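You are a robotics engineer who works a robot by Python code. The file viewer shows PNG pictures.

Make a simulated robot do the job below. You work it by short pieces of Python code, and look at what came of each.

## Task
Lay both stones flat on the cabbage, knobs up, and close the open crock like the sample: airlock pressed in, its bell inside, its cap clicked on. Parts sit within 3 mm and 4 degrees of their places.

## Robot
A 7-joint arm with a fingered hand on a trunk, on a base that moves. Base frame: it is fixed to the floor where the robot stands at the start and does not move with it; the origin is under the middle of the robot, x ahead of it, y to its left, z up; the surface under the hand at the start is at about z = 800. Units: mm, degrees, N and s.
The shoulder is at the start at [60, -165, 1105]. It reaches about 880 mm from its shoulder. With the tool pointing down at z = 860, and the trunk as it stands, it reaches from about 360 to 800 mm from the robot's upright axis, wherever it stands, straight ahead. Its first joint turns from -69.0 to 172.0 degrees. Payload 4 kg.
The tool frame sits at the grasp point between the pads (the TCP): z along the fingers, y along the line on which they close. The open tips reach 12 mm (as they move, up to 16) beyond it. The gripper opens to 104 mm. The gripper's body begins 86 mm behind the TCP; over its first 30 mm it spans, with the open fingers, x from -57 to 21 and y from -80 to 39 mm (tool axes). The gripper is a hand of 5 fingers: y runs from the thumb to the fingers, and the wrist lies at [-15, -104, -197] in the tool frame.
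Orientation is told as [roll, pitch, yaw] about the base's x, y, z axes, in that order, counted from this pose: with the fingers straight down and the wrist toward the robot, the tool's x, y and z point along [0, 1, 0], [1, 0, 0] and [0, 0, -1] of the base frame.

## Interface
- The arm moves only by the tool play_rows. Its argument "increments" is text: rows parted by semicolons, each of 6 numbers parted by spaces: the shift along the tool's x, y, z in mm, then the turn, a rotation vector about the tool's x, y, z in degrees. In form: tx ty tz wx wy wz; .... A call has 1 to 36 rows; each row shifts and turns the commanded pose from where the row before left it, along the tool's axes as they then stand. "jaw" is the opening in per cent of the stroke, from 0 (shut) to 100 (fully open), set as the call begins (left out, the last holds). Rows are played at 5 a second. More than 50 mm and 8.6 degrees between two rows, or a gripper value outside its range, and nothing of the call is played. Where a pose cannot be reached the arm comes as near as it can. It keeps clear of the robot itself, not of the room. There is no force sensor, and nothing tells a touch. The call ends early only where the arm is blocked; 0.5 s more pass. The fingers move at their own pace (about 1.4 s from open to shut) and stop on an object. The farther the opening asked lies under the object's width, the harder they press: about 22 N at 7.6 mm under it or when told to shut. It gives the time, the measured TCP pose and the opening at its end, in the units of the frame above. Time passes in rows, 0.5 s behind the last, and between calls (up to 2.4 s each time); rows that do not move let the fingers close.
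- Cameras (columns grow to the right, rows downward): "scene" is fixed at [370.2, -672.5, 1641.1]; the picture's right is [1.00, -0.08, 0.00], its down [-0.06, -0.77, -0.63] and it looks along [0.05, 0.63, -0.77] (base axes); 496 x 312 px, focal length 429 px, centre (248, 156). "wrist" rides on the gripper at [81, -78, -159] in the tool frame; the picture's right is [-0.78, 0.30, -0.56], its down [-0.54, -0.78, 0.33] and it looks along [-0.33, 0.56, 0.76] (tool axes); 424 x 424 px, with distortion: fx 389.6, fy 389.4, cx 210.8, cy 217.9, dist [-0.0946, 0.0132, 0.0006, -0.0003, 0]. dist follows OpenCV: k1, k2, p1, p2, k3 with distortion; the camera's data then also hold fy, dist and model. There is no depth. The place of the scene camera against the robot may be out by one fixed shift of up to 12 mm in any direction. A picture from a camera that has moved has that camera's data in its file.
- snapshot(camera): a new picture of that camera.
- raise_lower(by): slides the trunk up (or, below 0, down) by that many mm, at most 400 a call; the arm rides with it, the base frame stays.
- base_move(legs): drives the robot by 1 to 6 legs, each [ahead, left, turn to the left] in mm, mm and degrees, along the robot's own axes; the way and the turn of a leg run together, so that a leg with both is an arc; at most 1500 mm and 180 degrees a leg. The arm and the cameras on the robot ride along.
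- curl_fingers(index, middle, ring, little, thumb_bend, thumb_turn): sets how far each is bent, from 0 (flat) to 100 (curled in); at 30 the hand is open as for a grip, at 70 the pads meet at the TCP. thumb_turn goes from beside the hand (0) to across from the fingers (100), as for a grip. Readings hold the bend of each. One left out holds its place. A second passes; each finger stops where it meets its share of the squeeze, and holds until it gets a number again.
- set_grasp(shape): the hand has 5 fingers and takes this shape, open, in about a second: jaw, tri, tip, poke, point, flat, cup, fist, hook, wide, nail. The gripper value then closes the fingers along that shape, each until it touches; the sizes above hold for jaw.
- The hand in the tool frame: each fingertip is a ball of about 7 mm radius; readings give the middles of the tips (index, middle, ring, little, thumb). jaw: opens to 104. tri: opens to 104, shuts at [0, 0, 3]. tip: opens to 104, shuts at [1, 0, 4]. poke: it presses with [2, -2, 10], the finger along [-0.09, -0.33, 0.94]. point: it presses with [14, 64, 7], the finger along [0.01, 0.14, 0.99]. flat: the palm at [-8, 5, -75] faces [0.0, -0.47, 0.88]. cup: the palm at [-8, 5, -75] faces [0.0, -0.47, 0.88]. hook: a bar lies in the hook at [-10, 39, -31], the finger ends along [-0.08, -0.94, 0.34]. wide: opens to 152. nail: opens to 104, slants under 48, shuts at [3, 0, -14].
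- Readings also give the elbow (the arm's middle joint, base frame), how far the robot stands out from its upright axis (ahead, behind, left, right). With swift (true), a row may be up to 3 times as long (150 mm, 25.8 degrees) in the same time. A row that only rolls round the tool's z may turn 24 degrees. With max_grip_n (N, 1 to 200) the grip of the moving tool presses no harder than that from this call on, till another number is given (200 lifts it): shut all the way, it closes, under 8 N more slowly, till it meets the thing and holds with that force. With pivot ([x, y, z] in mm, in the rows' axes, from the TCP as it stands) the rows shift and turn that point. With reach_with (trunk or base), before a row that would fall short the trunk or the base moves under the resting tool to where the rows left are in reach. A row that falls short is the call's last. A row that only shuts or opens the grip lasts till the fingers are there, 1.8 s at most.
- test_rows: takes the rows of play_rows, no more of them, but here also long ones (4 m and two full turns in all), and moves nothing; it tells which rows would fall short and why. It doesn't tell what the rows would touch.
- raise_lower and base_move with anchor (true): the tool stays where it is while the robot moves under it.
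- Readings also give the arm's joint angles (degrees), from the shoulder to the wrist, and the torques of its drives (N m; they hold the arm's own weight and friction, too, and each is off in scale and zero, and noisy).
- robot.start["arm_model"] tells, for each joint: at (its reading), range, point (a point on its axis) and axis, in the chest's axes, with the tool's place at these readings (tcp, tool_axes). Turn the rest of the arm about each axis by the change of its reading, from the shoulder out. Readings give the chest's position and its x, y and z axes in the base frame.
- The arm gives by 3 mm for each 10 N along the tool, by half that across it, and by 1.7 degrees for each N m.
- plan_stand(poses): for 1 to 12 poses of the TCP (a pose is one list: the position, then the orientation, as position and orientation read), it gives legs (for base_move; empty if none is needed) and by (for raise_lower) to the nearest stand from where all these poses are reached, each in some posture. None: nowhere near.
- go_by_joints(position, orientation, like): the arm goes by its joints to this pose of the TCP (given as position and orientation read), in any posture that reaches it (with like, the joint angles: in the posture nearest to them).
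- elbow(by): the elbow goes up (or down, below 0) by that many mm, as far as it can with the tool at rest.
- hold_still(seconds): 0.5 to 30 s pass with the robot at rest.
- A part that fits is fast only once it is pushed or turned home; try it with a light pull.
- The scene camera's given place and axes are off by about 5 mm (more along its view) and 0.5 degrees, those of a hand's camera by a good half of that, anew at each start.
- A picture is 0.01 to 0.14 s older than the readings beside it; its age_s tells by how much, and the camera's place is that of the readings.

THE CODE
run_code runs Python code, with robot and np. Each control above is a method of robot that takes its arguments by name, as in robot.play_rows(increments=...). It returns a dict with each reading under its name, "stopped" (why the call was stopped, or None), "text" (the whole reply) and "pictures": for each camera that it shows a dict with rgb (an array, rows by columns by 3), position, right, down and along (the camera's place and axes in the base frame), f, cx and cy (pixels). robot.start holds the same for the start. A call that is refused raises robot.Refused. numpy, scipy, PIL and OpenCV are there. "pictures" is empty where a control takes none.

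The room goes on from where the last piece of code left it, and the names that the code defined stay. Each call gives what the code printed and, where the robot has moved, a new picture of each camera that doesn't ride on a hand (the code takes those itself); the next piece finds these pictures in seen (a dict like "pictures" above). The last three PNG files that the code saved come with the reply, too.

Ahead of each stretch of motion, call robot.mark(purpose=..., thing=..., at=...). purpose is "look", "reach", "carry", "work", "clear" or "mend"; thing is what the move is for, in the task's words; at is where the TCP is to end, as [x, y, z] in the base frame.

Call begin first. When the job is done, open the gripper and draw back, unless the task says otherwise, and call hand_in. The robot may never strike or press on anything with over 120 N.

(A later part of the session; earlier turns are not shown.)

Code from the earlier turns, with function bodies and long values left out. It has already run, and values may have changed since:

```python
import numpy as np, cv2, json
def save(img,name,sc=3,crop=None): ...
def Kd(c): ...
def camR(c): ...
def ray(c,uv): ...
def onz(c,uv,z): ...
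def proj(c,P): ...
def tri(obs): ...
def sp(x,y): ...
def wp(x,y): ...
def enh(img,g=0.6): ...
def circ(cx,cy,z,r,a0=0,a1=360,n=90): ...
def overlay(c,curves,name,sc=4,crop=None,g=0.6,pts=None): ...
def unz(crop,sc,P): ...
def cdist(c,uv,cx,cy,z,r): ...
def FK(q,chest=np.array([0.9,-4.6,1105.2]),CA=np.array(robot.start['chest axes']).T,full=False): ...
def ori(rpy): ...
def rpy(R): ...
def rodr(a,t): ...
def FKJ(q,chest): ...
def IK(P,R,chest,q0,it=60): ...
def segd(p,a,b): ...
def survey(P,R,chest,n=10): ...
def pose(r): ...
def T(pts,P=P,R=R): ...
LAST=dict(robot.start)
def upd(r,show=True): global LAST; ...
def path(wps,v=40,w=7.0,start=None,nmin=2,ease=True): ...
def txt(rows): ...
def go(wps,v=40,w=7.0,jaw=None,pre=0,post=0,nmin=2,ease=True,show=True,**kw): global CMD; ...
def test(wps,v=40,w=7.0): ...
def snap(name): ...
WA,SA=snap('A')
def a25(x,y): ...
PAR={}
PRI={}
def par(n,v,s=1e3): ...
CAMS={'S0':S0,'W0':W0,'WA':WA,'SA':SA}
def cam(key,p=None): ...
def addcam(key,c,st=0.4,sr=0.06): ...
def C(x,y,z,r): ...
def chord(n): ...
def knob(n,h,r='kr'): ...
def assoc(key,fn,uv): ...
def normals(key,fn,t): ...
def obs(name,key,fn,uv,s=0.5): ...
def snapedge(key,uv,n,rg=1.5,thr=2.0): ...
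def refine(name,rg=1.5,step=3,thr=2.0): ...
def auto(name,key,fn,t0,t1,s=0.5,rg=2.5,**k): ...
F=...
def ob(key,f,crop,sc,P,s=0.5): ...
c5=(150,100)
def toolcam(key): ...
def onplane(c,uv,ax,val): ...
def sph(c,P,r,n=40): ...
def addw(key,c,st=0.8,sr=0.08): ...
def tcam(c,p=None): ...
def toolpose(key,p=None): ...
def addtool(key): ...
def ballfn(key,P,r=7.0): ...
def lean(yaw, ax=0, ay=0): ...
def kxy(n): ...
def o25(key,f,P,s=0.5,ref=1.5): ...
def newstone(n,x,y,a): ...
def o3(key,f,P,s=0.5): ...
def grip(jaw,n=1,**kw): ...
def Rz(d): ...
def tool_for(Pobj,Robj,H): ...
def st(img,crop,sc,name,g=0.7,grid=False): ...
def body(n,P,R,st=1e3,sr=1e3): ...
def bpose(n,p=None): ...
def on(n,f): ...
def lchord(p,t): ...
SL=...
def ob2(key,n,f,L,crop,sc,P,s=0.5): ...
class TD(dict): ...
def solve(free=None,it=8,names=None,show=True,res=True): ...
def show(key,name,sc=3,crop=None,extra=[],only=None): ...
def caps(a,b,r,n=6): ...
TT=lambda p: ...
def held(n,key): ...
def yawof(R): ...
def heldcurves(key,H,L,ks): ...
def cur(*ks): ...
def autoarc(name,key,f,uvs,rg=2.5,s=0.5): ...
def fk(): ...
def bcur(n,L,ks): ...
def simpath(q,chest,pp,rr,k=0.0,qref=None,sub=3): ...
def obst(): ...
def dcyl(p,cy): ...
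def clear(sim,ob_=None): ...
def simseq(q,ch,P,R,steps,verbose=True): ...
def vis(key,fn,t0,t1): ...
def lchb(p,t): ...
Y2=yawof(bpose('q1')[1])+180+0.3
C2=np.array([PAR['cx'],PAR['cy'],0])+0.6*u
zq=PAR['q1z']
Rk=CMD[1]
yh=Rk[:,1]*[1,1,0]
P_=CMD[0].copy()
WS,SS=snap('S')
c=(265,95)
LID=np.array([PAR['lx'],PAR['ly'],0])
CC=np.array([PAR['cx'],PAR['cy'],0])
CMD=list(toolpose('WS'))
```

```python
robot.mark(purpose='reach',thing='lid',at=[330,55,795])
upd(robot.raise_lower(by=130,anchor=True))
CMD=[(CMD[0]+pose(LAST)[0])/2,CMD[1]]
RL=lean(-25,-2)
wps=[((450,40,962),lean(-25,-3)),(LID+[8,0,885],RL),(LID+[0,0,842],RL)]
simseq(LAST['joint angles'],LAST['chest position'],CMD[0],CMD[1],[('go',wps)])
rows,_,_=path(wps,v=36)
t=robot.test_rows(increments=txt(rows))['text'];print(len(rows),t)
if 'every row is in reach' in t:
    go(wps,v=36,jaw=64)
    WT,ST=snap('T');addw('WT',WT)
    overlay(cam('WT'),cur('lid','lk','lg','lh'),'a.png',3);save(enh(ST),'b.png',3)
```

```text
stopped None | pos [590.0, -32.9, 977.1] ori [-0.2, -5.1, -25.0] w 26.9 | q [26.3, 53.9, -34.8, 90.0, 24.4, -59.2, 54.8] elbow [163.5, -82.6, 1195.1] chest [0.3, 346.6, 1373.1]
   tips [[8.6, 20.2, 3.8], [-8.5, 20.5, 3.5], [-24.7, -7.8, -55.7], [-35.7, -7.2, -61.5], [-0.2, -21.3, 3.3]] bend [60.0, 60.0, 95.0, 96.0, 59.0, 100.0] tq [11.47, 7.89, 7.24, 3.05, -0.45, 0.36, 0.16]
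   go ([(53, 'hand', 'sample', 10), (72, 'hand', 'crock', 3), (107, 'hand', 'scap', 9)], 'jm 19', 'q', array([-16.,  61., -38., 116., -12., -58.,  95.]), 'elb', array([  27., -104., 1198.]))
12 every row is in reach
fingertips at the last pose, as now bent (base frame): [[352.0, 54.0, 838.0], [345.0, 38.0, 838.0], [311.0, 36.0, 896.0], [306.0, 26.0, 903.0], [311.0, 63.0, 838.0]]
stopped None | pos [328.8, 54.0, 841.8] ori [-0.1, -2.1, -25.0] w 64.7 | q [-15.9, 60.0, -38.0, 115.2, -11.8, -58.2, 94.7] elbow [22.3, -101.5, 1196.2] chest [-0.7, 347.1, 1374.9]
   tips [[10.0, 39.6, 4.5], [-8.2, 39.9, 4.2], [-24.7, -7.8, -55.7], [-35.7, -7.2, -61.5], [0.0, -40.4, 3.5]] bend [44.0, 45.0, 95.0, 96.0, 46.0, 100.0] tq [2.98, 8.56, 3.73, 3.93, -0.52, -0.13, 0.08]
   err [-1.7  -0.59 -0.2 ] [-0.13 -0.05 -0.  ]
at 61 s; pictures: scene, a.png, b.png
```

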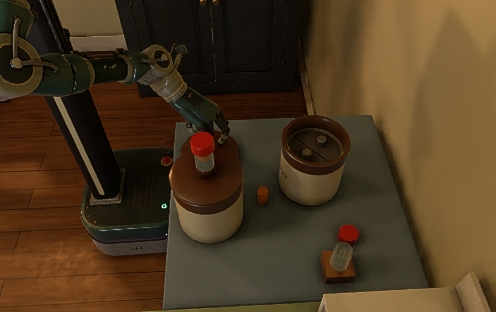

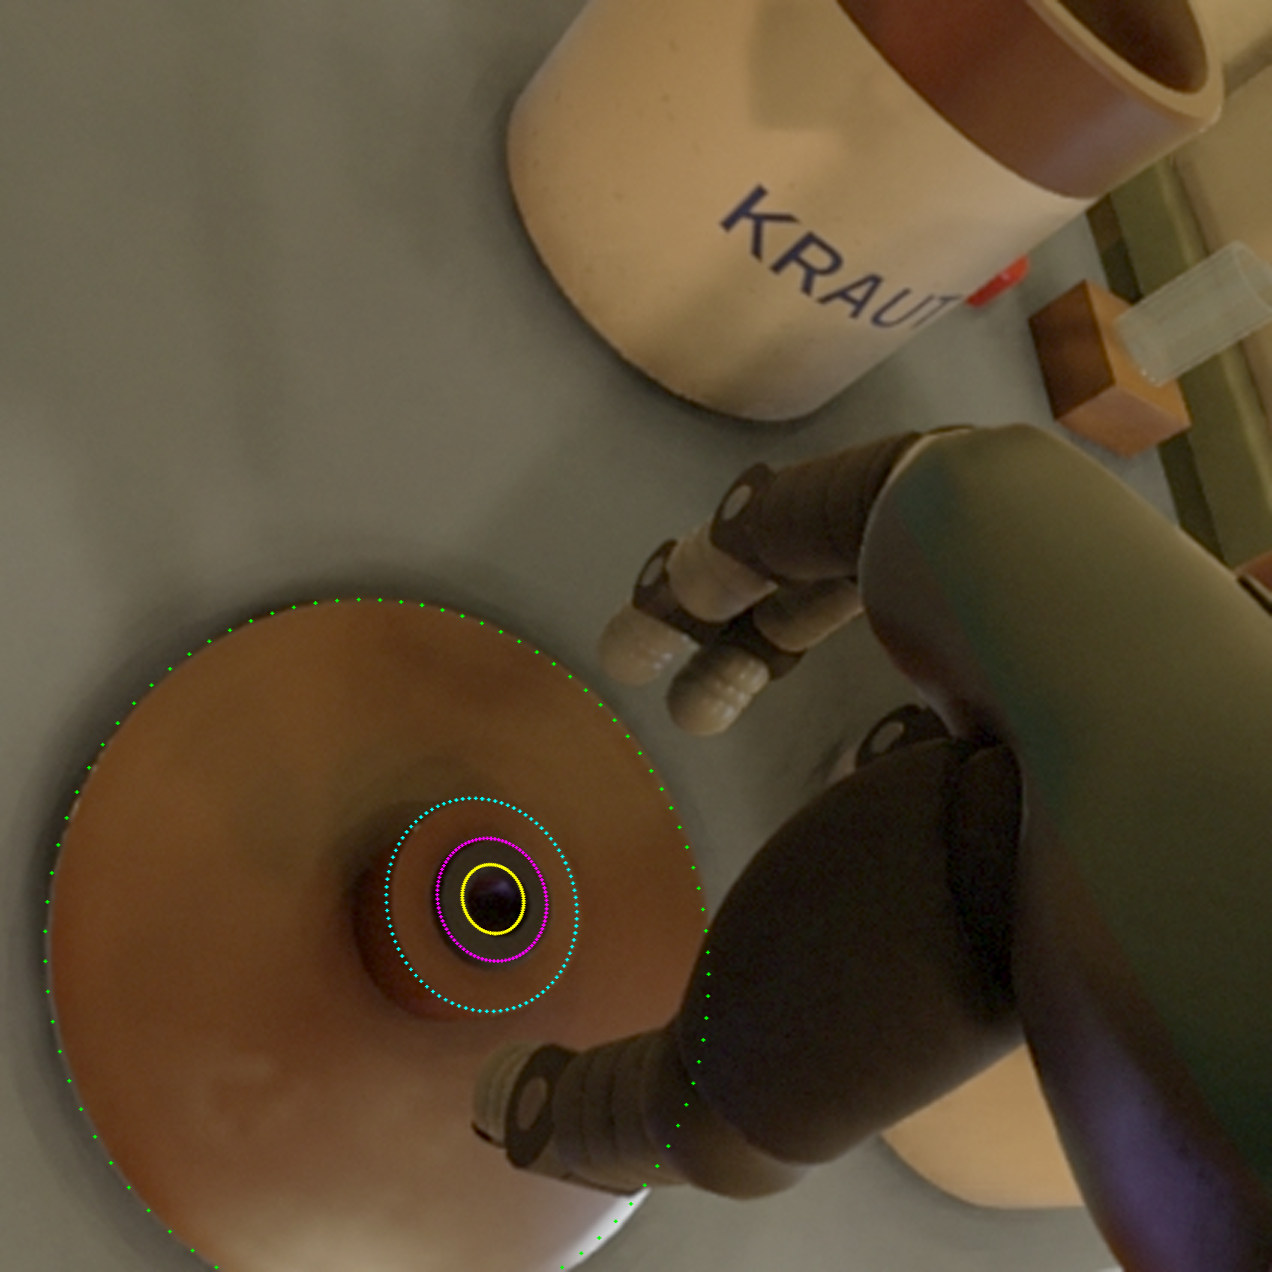

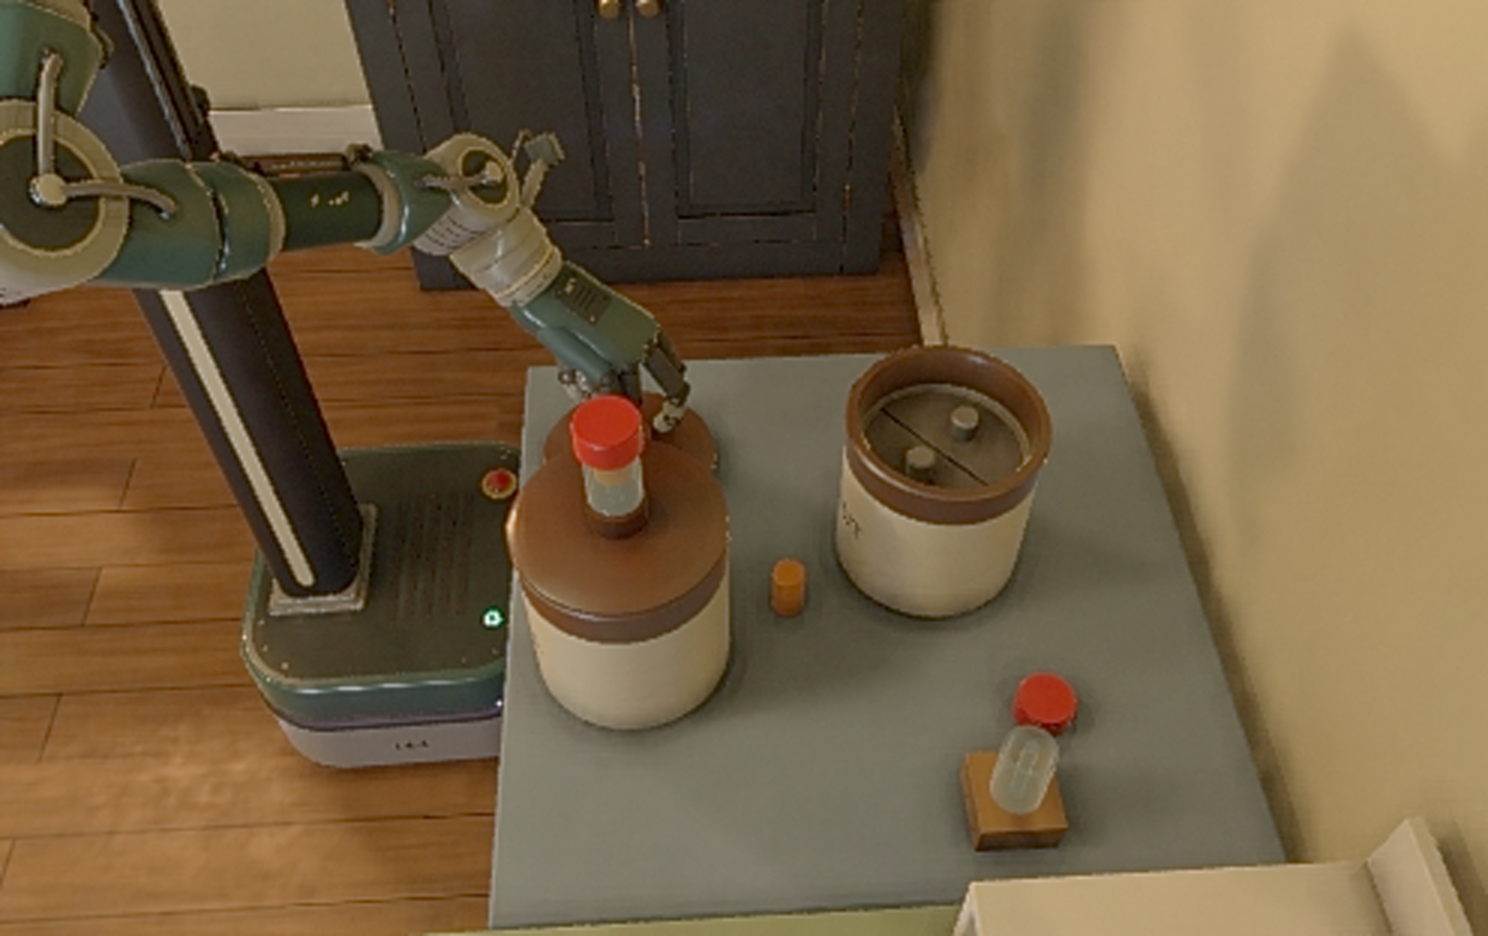

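```python
st(WT,(105,255,210,350),10,'a.png');st(WT,(330,65,424,165),10,'b.png');st(WA,(85,0,175,110),10,'c.png')
```

```text
at 61 s; pictures: a.png, b.png, c.png
```

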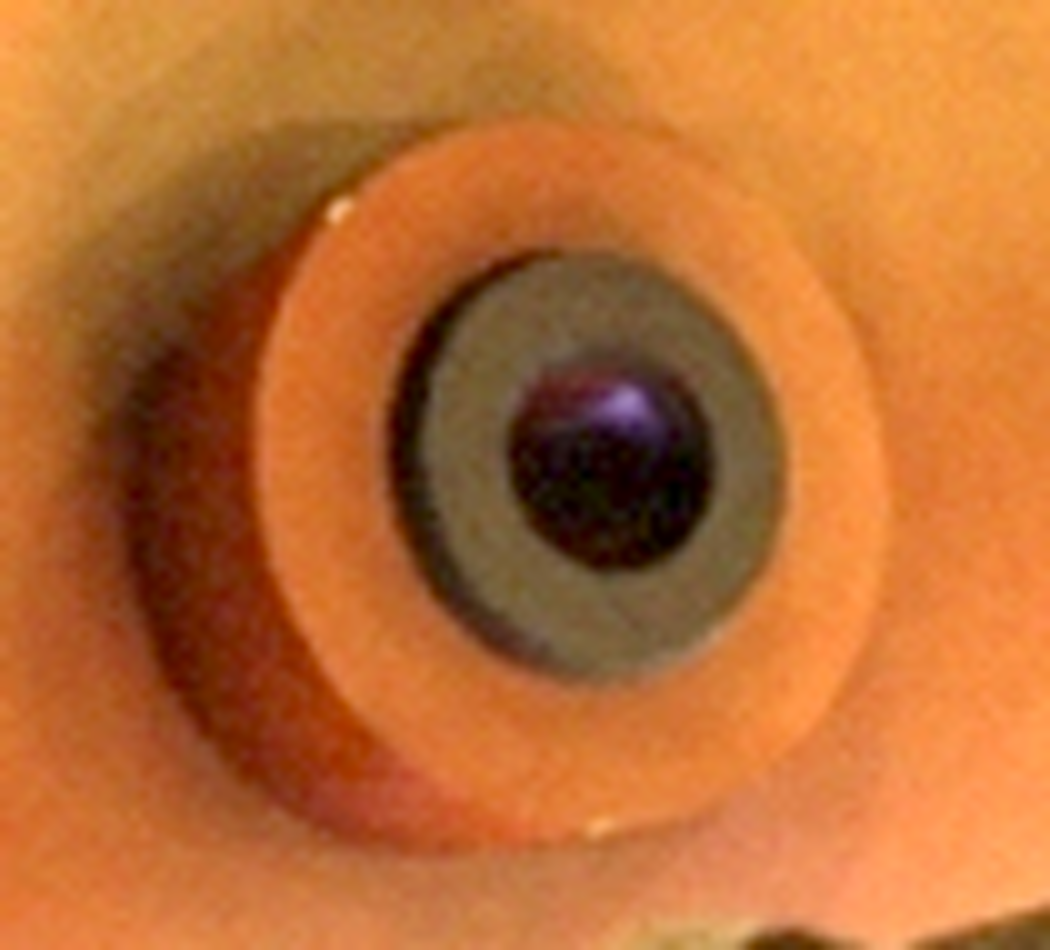

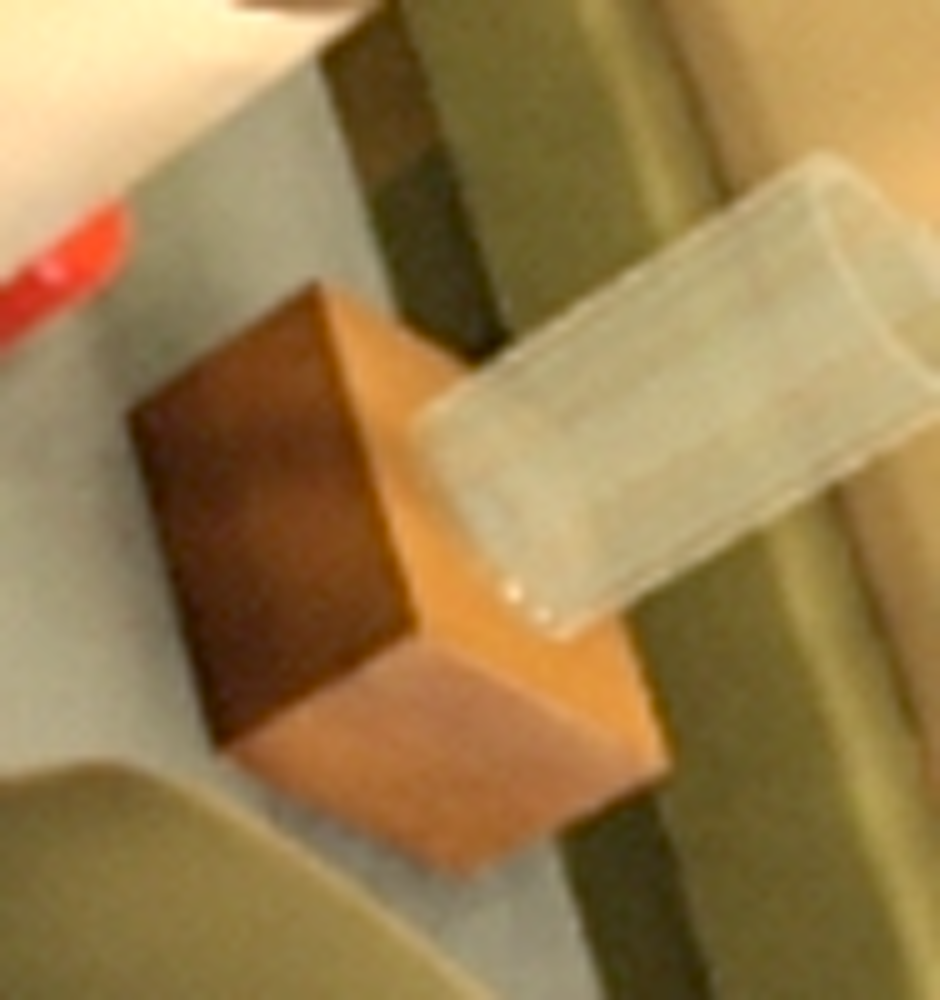

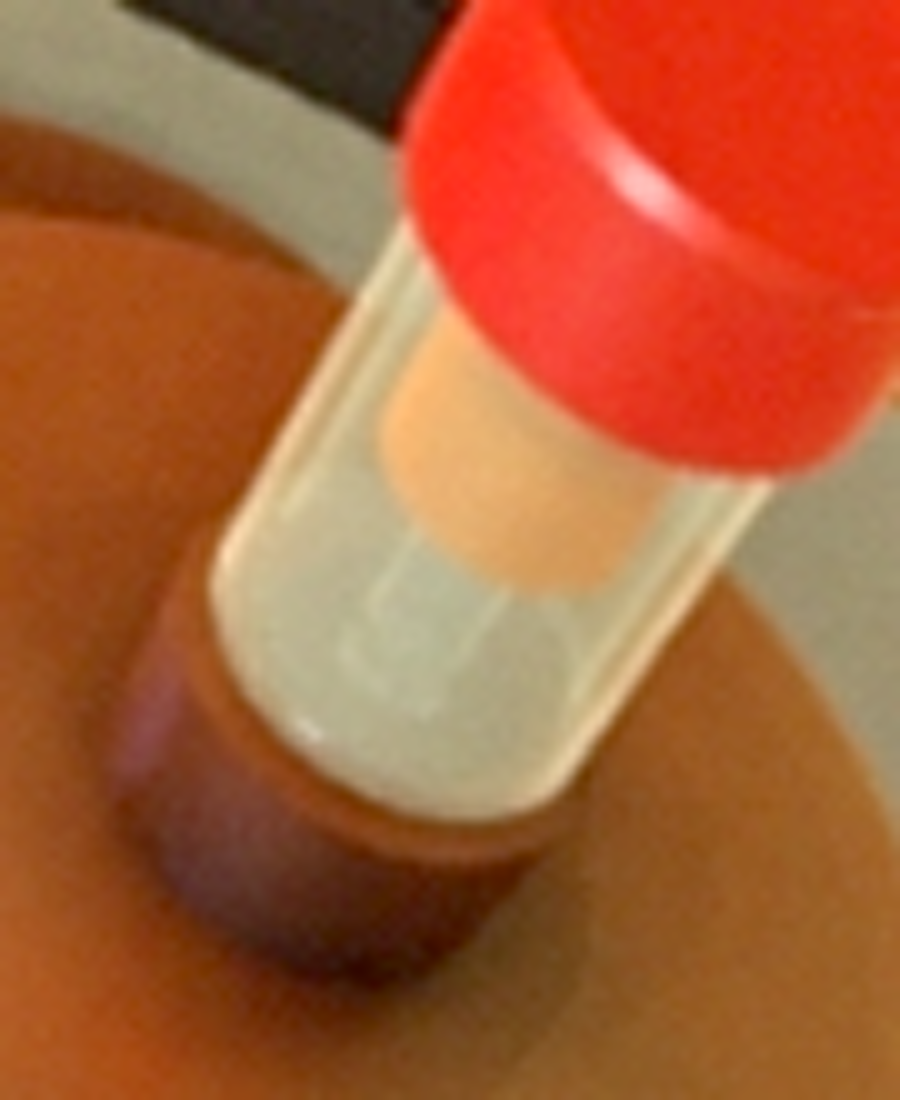

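```python
PAR['lhR']=6.7;PRI['lhR']=(6.7,10)
F['lgb']=C('lx','ly','zT+lkH','lgR')
c=(105,255)
ob('WT','lk',c,10,[(258,430),(285,290),(380,170),(520,120),(680,150),(810,260),(885,430),(875,600),(780,770),(620,835),(470,805),(350,700),(280,570)])
ob('WT','lg',c,10,[(560,250),(660,272),(750,355),(788,460),(765,575),(700,655)])
ob('WT','lgb',c,10,[(440,300),(395,380),(390,480),(430,590),(510,665)])
ob('WT','lh',c,10,[(507,450),(535,385),(600,352),(670,378),(715,460),(695,535),(625,573),(545,540)])
ob('WT','lkb',c,10,[(135,430),(130,560),(170,690),(270,800),(400,852)],.8)
ob('WG','lkb',(0,10),8,[(92,510),(130,590),(210,650),(300,670)],1)
o3('WT','lid',[(150,690),(240,625),(370,598),(500,630),(610,720),(680,830),(703,910)]);obs('WTlid2','WT',F['lid'],unz((0,0),3,[(85,790),(53,900),(55,1030),(105,1155),(200,1255)]),.8)
o3('WT','foot',[(515,110),(510,190),(560,290),(650,375),(740,417),(800,414)]);o3('WT','band',[(845,15),(900,80),(980,152),(1050,192),(1085,197)])
o3('WT','mfoot',[(890,1142),(950,1188),(1020,1207),(1070,1206)])
def sil(key,x,y,r,side,z0,z1):
    def fn(p,t):
        g=lambda e: eval(e,{},p) if isinstance(e,str) else e
        cp=CAMS[key]['position'][:2];cc=np.array([g(x),g(y)]);d=cp-cc;D=np.linalg.norm(d);a=np.arctan2(d[1],d[0])+side*np.arccos(g(r)/D)
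        q=cc+g(r)*np.array([np.cos(a),np.sin(a)]);return np.c_[np.full(len(t),q[0]),np.full(len(t),q[1]),t]
    fn.tr=(z0,z1);return fn
def silobs(name,key,x,y,r,uv,z0,z1,s=.5):
    best=None
    for side in(1,-1):
        fn=sil(key,x,y,r,side,z0,z1);t=assoc(key,fn,uv);e=np.abs(proj(cam(key),fn(PAR,t))-uv).sum()
        if best is None or e<best[0]: best=(e,fn)
    obs(name,key,best[1],uv,s)
for n,v in dict(ax=600,ay=-283,aR=18,ab=38,aH=65,mab=192,mkH=188,mkb=168,mbb=220).items(): par(n,v)
F.update(ab=C('ax','ay','zT+ab','aR'),at=C('ax','ay','zT+ab+aH','aR'),mab=C('mx','my','zT+mab','aR'),mk=C('mx','my','zT+mkH','lkR'),mbb=C('mx','my','zT+mbb','bR'),mkb=C('mx','my','zT+mkH-lkH+lkb','lkRb'))
c=(330,65)
ob('WT','ab',c,10,[(415,430),(432,485),(480,565),(530,622),(565,638)],.8);ob('WT','at',c,10,[(810,158),(812,210),(850,290),(900,355),(930,385)],.8)
obs('WTat2','WT',F['at'],unz(c,10,[(835,155),(880,190),(930,245)]),.8)
silobs('WTas1','WT','ax','ay','aR',unz(c,10,[(450,385),(600,290),(780,172)]),780,880);silobs('WTas2','WT','ax','ay','aR',unz(c,10,[(600,620),(760,525),(920,425)]),780,880)
c=(0,40)
ob('W0','ab',c,7,[(428,480),(440,530),(490,570),(540,582),(585,568)],.8);ob('W0','at',c,7,[(530,280),(575,258),(630,270),(680,315),(700,365)],.8)
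silobs('W0as1','W0','ax','ay','aR',unz(c,7,[(440,440),(480,365),(515,300)]),780,880);silobs('W0as2','W0','ax','ay','aR',unz(c,7,[(610,540),(650,470),(688,405)]),780,880)
ob('S0','ab',c5,5,[(902,815),(915,843),(945,856),(975,849),(992,828)],.8);ob('S0','at',c5,5,[(925,730),(945,712),(975,710),(1003,725),(1015,750)],.8)
c=(85,0)
ob('WA','mab',c,10,[(212,590),(235,670),(310,760),(410,815),(490,822),(545,800)],.6)
ob('WA','mk',c,10,[(190,680),(240,760),(340,830),(450,863),(530,850)],.8)
ob('WA','mbb',c,10,[(380,430),(400,505),(470,570),(550,598),(600,590)],.6)
ob('WA','mkb',c,10,[(110,780),(150,880),(240,950),(350,985)],1)
silobs('WAms1','WA','mx','my','aR',unz(c,10,[(225,540),(310,390),(395,230)]),930,1030);silobs('WAms2','WA','mx','my','aR',unz(c,10,[(580,770),(680,625),(775,490)]),930,1030)
ob('S0','mab',(160,115),9,[(322,470),(350,502),(400,515),(455,503),(490,465)],.6)
solve(it=6,show=False)
for k in('WTlk','WTlg','WTlgb','WTlh','WTlid','WTfoot','WTband','WTmfoot','WAmab','WAmbb','S0mab','WAms1','WAms2'):refine(k,1.0)
solve(it=8,res=('WT','W0a','S0a','WAm','S0m','WGl'),show=('zT','ht','hr','l','a','m','p','b','cx','cy','cH'))
print(toolpose('WT')[0],CMD[0])
```

```text
2 htx=0.18(0.40)  hrx=-0.12(0.06)  hty=2.07(0.42)  hry=0.13(0.05)  htz=-3.23(0.69)  hrz=0.16(0.06)  zT=761.78(0.74)  cx=575.48(0.27)  cy=-53.22(0.28)  cH=158.05(0.52)  mx=330.01(0.38)  my=-133.93(0.38)  mL=162.66(0.47)  mLR=76.06(0.15)  px=636.44(0.55)  py=-218.26(0.54)  pR=21.44(0.12)  pH=22.62(0.38)  bx=453.74(0.46)  by=-104.42(0.62)  bR=12.36(0.20)  bH=43.84(0.78)  mP=244.23(0.53)  lx=330.31(0.44)  ly=54.25(0.45)  lH=9.80(0.43)  lkR=20.99(0.06)  lkH=35.91(0.43)  lgR=12.39(0.08)  lgH=38.87(0.44)  lhR=6.79(0.07)  lkb=13.70(1.25)  lkRb=19.49(0.50)  ax=596.75(0.50)  ay=-293.46(0.49)  aR=18.72(0.08)  ab=33.05(0.73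)  aH=58.75(0.62)  mab=192.74(0.52)  mkH=189.05(0.68)  mbb=216.61(0.59)
S0mband:0.12  S0mfoot:0.09  S0mlid:0.38  S0mcapt:0.38  S0mcapb:0.28  WAmfoot:0.13  WAmband:0.11  WAmlid:0.55  WAmcapb:0.09  WAmcapt:1.36  WGlid:0.56  WGlid2:0.87  WGlk:0.22  WGlg:0.26  WGlh:0.28  WTlk:0.32  WTlg:0.43  WTlgb:0.64  WTlh:0.61  WTlkb:0.26  WGlkb:0.44  WTlid:0.28  WTlid2:0.73  WTfoot:0.18  WTband:0.10  WTmfoot:0.40  WTab:0.30  WTat:0.17  WTat2:0.41  WTas1:0.21  WTas2:0.24  W0ab:0.21  W0at:0.31  W0as1:0.43  W0as2:0.25  S0ab:0.25  S0at:0.14  WAmab:0.11  WAmk:0.15  WAmbb:0.21  WAmkb:0.23  WAms1:0.14  WAms2:0.08  S0mab:0.12
[329.9   54.31 842.54] [330.5   54.59 842.  ]
at 61 s; pictures: none, as the robot has not moved
```

```python
CMD=[toolpose('WT')[0],CMD[1]]
LID=np.array([PAR['lx'],PAR['ly'],0])
PGL=LID+[0,0,789.0]-RL@np.array([0.4,0.4,3.7]);print(PGL)
go([(PGL+[0,0,22],RL),(PGL,RL)],v=13)
WU,SU=snap('U');addw('WU',WU)
overlay(cam('WU'),cur('lid','lk','lg','lh'),'a.png',4,(60,140,330,424))
```

```text
[329.66  54.11 792.68]
stopped None | pos [329.1, 55.4, 792.6] ori [-0.1, -2.1, -25.0] w 64.7 | q [-14.9, 53.6, -39.4, 105.5, -16.5, -52.8, 94.8] elbow [20.0, -80.0, 1166.6] chest [-0.7, 347.2, 1374.8]
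   tips [[10.0, 39.6, 4.5], [-8.2, 39.9, 4.2], [-24.7, -7.8, -55.7], [-35.7, -7.2, -61.5], [0.0, -40.4, 3.5]] bend [44.0, 45.0, 95.0, 96.0, 46.0, 100.0] tq [2.45, 7.1, 3.75, 3.07, -0.59, -0.1, 0.1]
   err [-0.56  1.29 -0.08] [-0.13 -0.05 -0.  ]
at 63 s; pictures: scene, a.png
```

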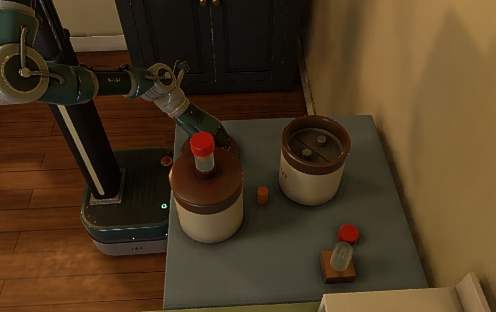

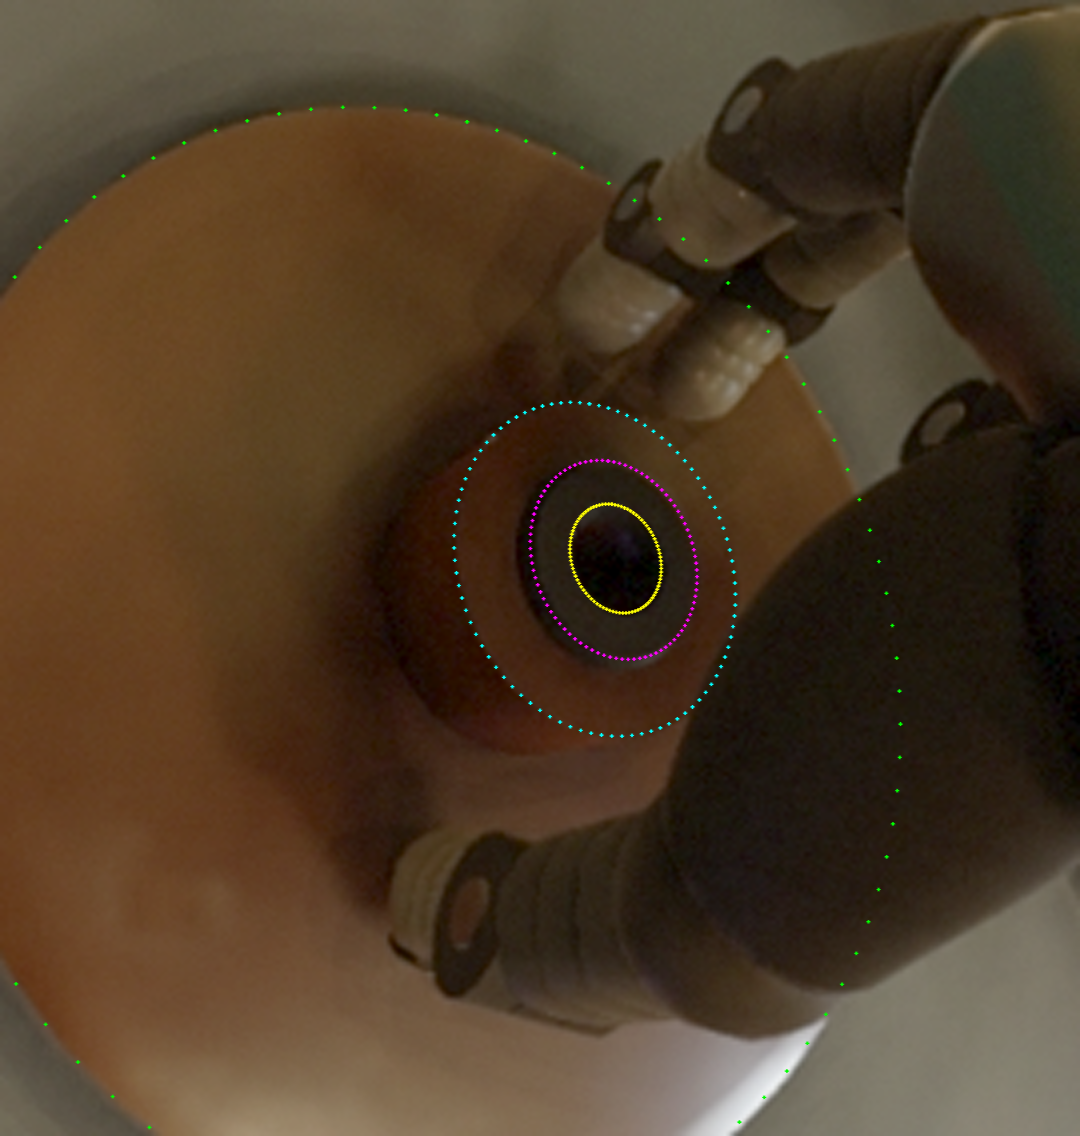

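```python
grip(0,max_grip_n=22)
WV,SV=snap('V');addw('WV',WV)
st(WV,(60,140,330,424),4,'a.png')
Pt,Rt=toolpose('WV');Pt=(Pt+CMD[0])/2
HL=(Rt.T@(LID+[0,0,PAR['zT']]-Pt),Rt.T@np.eye(3));print(HL[0])
zL=PAR['zT']+PAR['mL']-PAR['lH'];CC=np.array([PAR['cx'],PAR['cy'],0])
Ph,Rh=tool_for(CC+[0,0,zL+22],np.eye(3),HL);print(Ph)
wps=[(CMD[0]+[0,0,25],RL),((334,60,880),RL),((385,60,955),RL),((485,5,978),RL),(Ph+[-8,5,6],Rh),(Ph,Rh)]
simseq(LAST['joint angles'],LAST['chest position'],CMD[0],CMD[1],[('go',wps)])
rows,_,_=path(wps,v=30)
t=robot.test_rows(increments=txt(rows))['text'];print(len(rows),t)
if 'every row is in reach' in t and 30<LAST['gripper_width']<44:
    robot.mark(purpose='carry',thing='lid',at=(Ph-[0,0,22]).round().tolist())
    go(wps,v=30)
    WW,SW=snap('W');addw('WW',WW)
    st(WW,(0,110,330,424),4,'b.png');save(enh(SW,.5),'c.png',8,(265,85,385,205))
```

```text
stopped None | pos [329.3, 55.1, 792.1] ori [-0.1, -2.0, -25.0] w 32.2 | q [-14.8, 53.6, -39.4, 105.4, -16.4, -52.7, 94.8] elbow [20.0, -80.0, 1166.6] chest [-0.4, 347.1, 1374.8]
   tips [[7.9, 22.9, 4.3], [-10.0, 21.7, 4.3], [-24.5, -7.5, -59.5], [-34.9, -8.2, -65.8], [0.6, -25.4, 2.2]] bend [58.0, 59.0, 98.0, 100.0, 56.0, 100.0] tq [2.82, 7.52, 2.69, 4.11, -0.46, 0.0, 0.05]
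[ 0.46 -0.61 31.03]
[574.84 -53.38 967.66]
   go ([(53, 'hand', 'sample', 0), (68, 'hand', 'crock', 12), (107, 'hand', 'scap', 0)], 'jm 16', 'q', array([ 24.,  55., -33.,  88.,  29., -58.,  51.]), 'elb', array([ 158.,  -87., 1198.]))
16 every row is in reach
fingertips at the last pose, as now bent (base frame): [[599.0, -55.0, 964.0], [591.0, -71.0, 964.0], [556.0, -71.0, 1026.0], [551.0, -80.0, 1032.0], [552.0, -42.0, 963.0]]
stopped None | pos [575.3, -53.6, 966.9] ori [-0.1, -2.0, -25.1] w 28.9 | q [24.4, 55.7, -33.3, 88.2, 29.1, -57.7, 51.6] elbow [155.9, -85.7, 1201.4] chest [1.3, 345.0, 1376.6]
   tips [[10.0, 23.0, 3.2], [-8.5, 22.1, 4.2], [-25.1, -4.1, -65.8], [-36.5, -5.6, -70.4], [0.6, -25.4, 2.2]] bend [58.0, 58.0, 100.0, 100.0, 57.0, 100.0] tq [14.65, 9.25, 8.51, 3.66, -0.86, 0.7, 0.02]
   err [ 0.46 -0.22 -0.76] [ 0.03  0.07 -0.07]
at 68 s; pictures: scene, a.png, b.png, c.png
```

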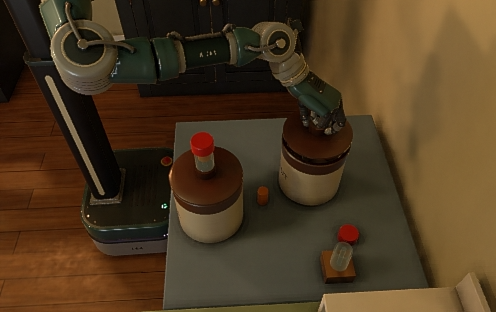

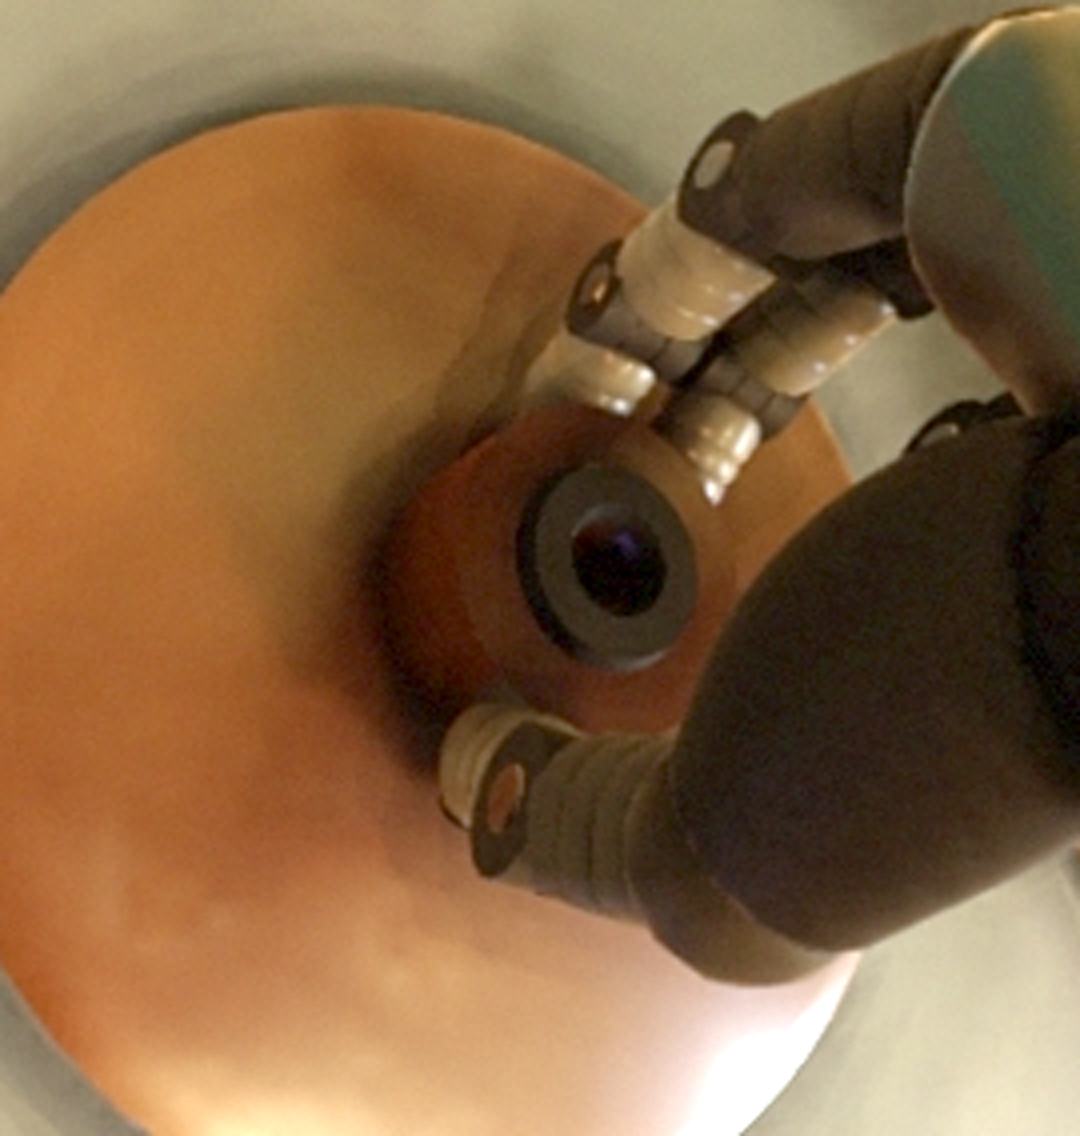

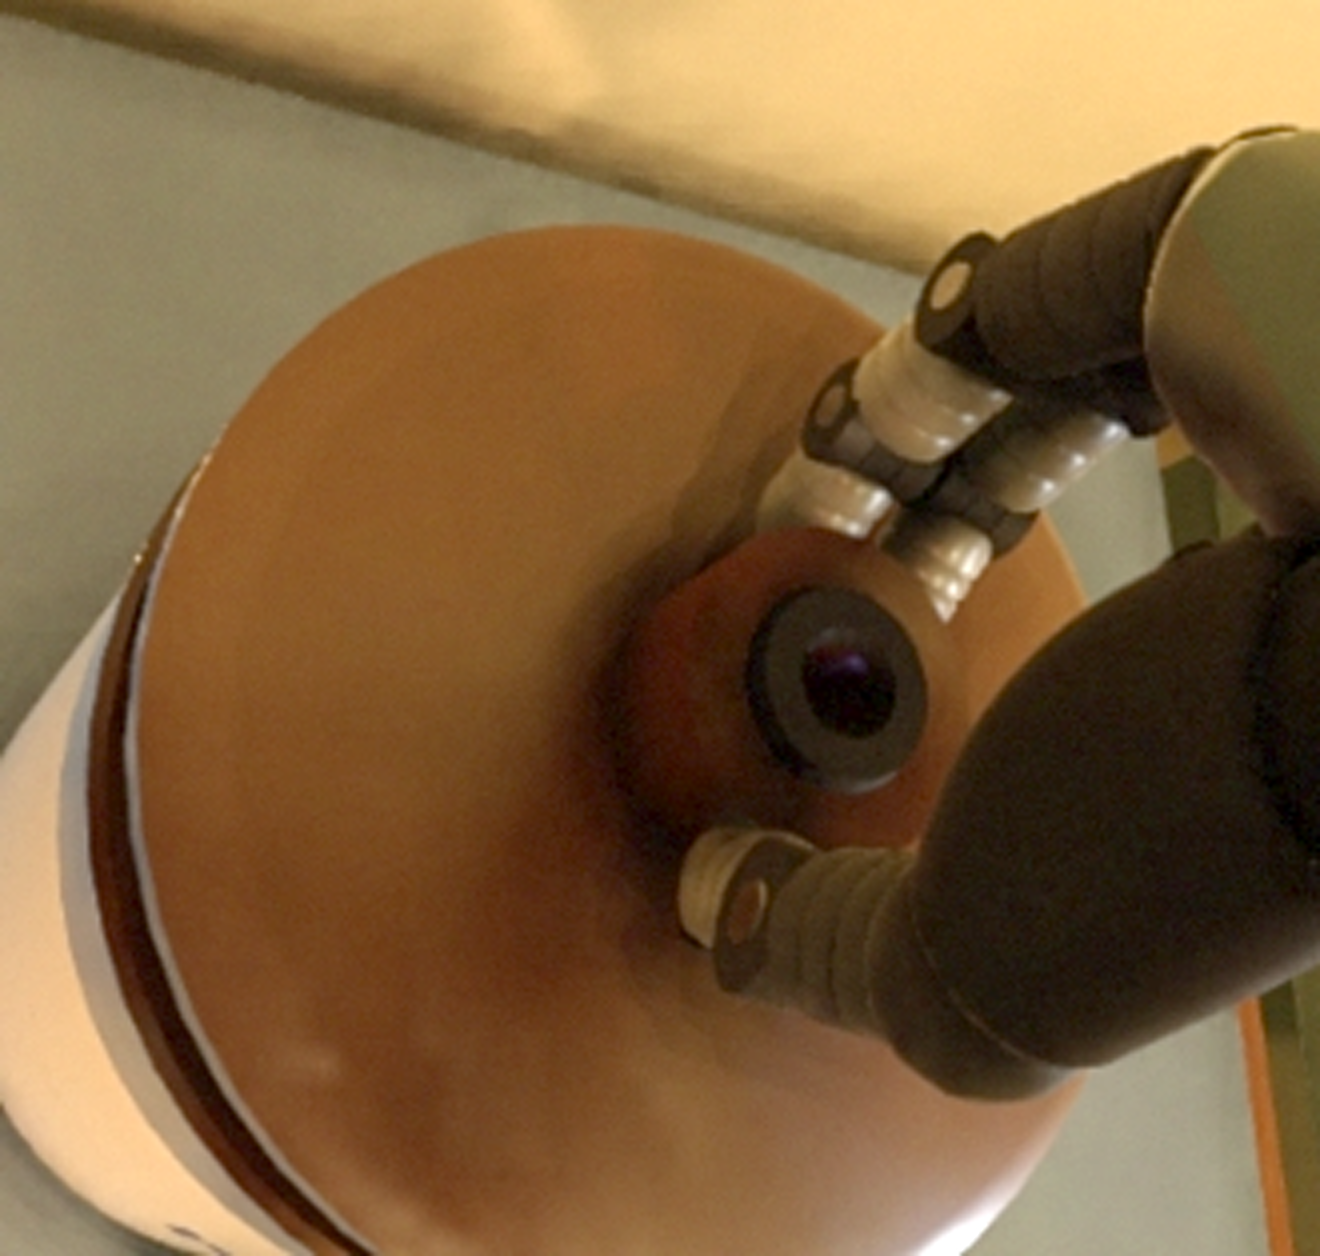

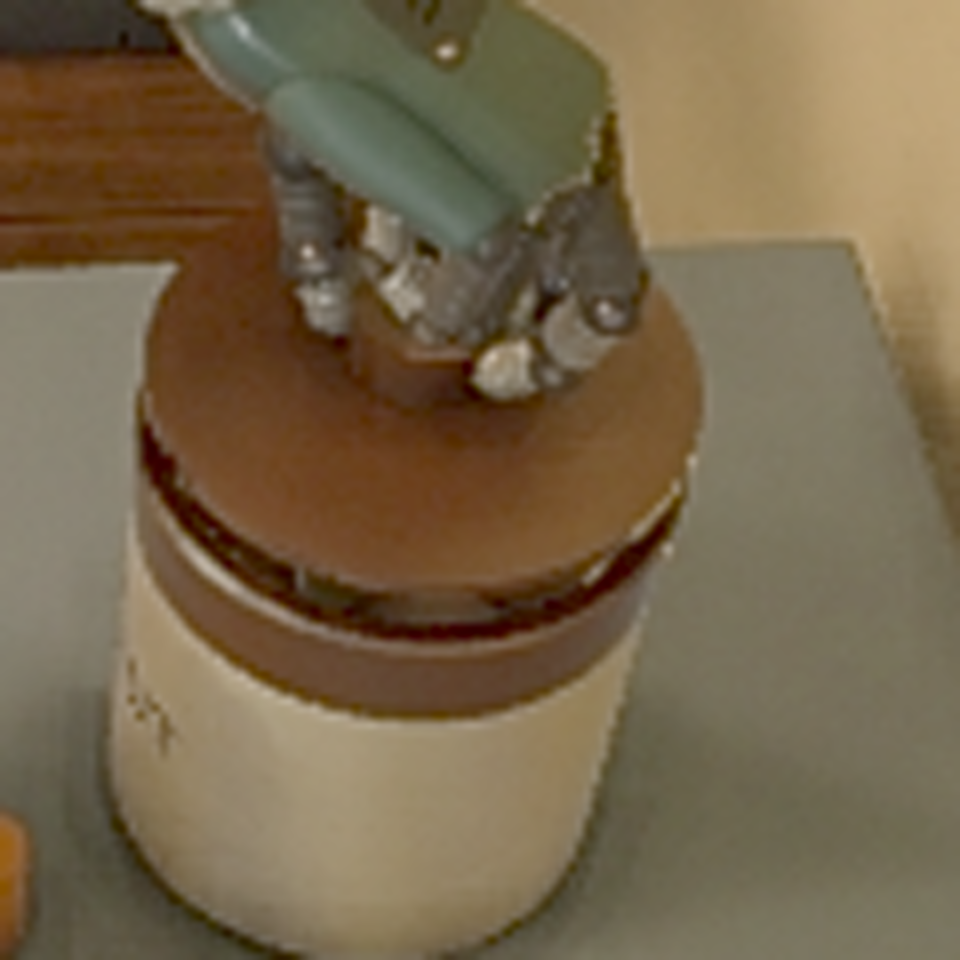

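```python
addcam('SW',SW)
LL=dict(lid=C(0,0,'lH','mLR'),lk=C(0,0,'lkH','lkR'),lg=C(0,0,'lgH','lgR'),lgb=C(0,0,'lkH','lgR'),lh=C(0,0,'lgH','lhR'))
Pg,Rg=toolpose('WW');body('hl',Pg+Rg@HL[0],Rg@HL[1],sr=3);PRI['hlrz']=(0,.01)
c=(60,140)
ob('WV','lid',c,4,[(10,280),(120,178),(240,122),(370,104),(510,135),(630,197)]);obs('WVlid2','WV',F['lid'],unz(c,4,[(820,412),(850,470)]));obs('WVlid3','WV',F['lid'],unz(c,4,[(855,965),(815,1050),(750,1125)]))
obs('WVlid4','WV',F['lid'],unz(c,4,[(5,980),(60,1060),(130,1128)]),1)
ob('WV','lg',c,4,[(590,462),(640,478),(682,525),(697,580),(685,635),(650,662)]);ob('WV','lgb',c,4,[(545,485),(518,540),(528,605),(570,655)])
c=(0,110)
ob2('WW','hl','lid',LL,c,4,[(240,410),(350,305),(480,242),(610,224),(750,255),(870,318)])
obs('WWhllid2','WW',on('hl',LL['lid']),unz(c,4,[(1055,525),(1085,595)]));obs('WWhllid3','WW',on('hl',LL['lid']),unz(c,4,[(1085,1085),(1040,1180),(985,1245)]))
obs('WWhllid4','WW',on('hl',LL['lid']),unz(c,4,[(165,550),(137,700),(150,880),(210,1050),(300,1180),(370,1248)]),1)
ob2('WW','hl','lg',LL,c,4,[(820,587),(870,600),(912,647),(927,702),(915,757),(880,787)]);ob2('WW','hl','lgb',LL,c,4,[(775,610),(748,665),(758,730),(800,778)])
ob('WW','band',c,4,[(85,680),(58,800),(72,950),(130,1100),(240,1240)]);ob('WW','foot',c,4,[(5,1110),(60,1190),(150,1248)])
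c=(265,85)
ob2('SW','hl','lid',LL,c,8,[(175,272),(152,320),(144,380)]);obs('SWhllid2','SW',on('hl',LL['lid']),unz(c,8,[(660,280),(695,340),(705,400),(697,450)]))
obs('SWhllid3','SW',on('hl',LL['lid']),unz(c,8,[(190,490),(270,555),(370,587),(470,590),(570,562),(650,510)]),1)
solve(it=5,show=False)
for k in('WVlid','WVlid2','WVlid3','WVlg','WVlgb','WWhllid','WWhllid2','WWhllid3','WWhllg','WWhllgb','WWband','WWfoot','SWhllid','SWhllid2'):refine(k,1.0)
solve(it=8,res=('WV','WW','SW'),show=('hl','cx','cy','lx','ly','lH','mL'))
P,R=bpose('hl');print(P-[PAR['cx'],PAR['cy'],PAR['zT']+PAR['mL']-PAR['lH']],R[:,2],toolpose('WW')[0],CMD[0])
show('WW','a.png',4,(0,110,330,424));show('SW','b.png',8,(265,85,385,205))
```

```text
2 cx=575.43(0.26)  cy=-53.18(0.26)  mL=162.75(0.47)  mLR=76.03(0.13)  lx=330.18(0.40)  ly=54.28(0.41)  lH=9.96(0.42)  hlx=575.91(0.32)  hly=-52.72(0.33)  hlz=934.37(0.93)  hlrx=-0.23(0.15)  hlry=-0.81(0.12)  hlrz=0.00(0.01)
WVlid:0.34  WVlid2:1.13  WVlid3:0.13  WVlid4:0.92  WVlg:0.46  WVlgb:0.29  WWhllid:0.19  WWhllid2:0.09  WWhllid3:0.07  WWhllid4:0.38  WWhllg:0.31  WWhllgb:0.23  WWband:0.12  WWfoot:0.05  SWhllid:0.09  SWhllid2:0.14  SWhllid3:0.74
[ 0.48  0.46 19.74] [-0.01  0.    1.  ] [575.26 -53.54 966.54] [574.84 -53.38 967.66]
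at 68 s; pictures: a.png, b.png
```

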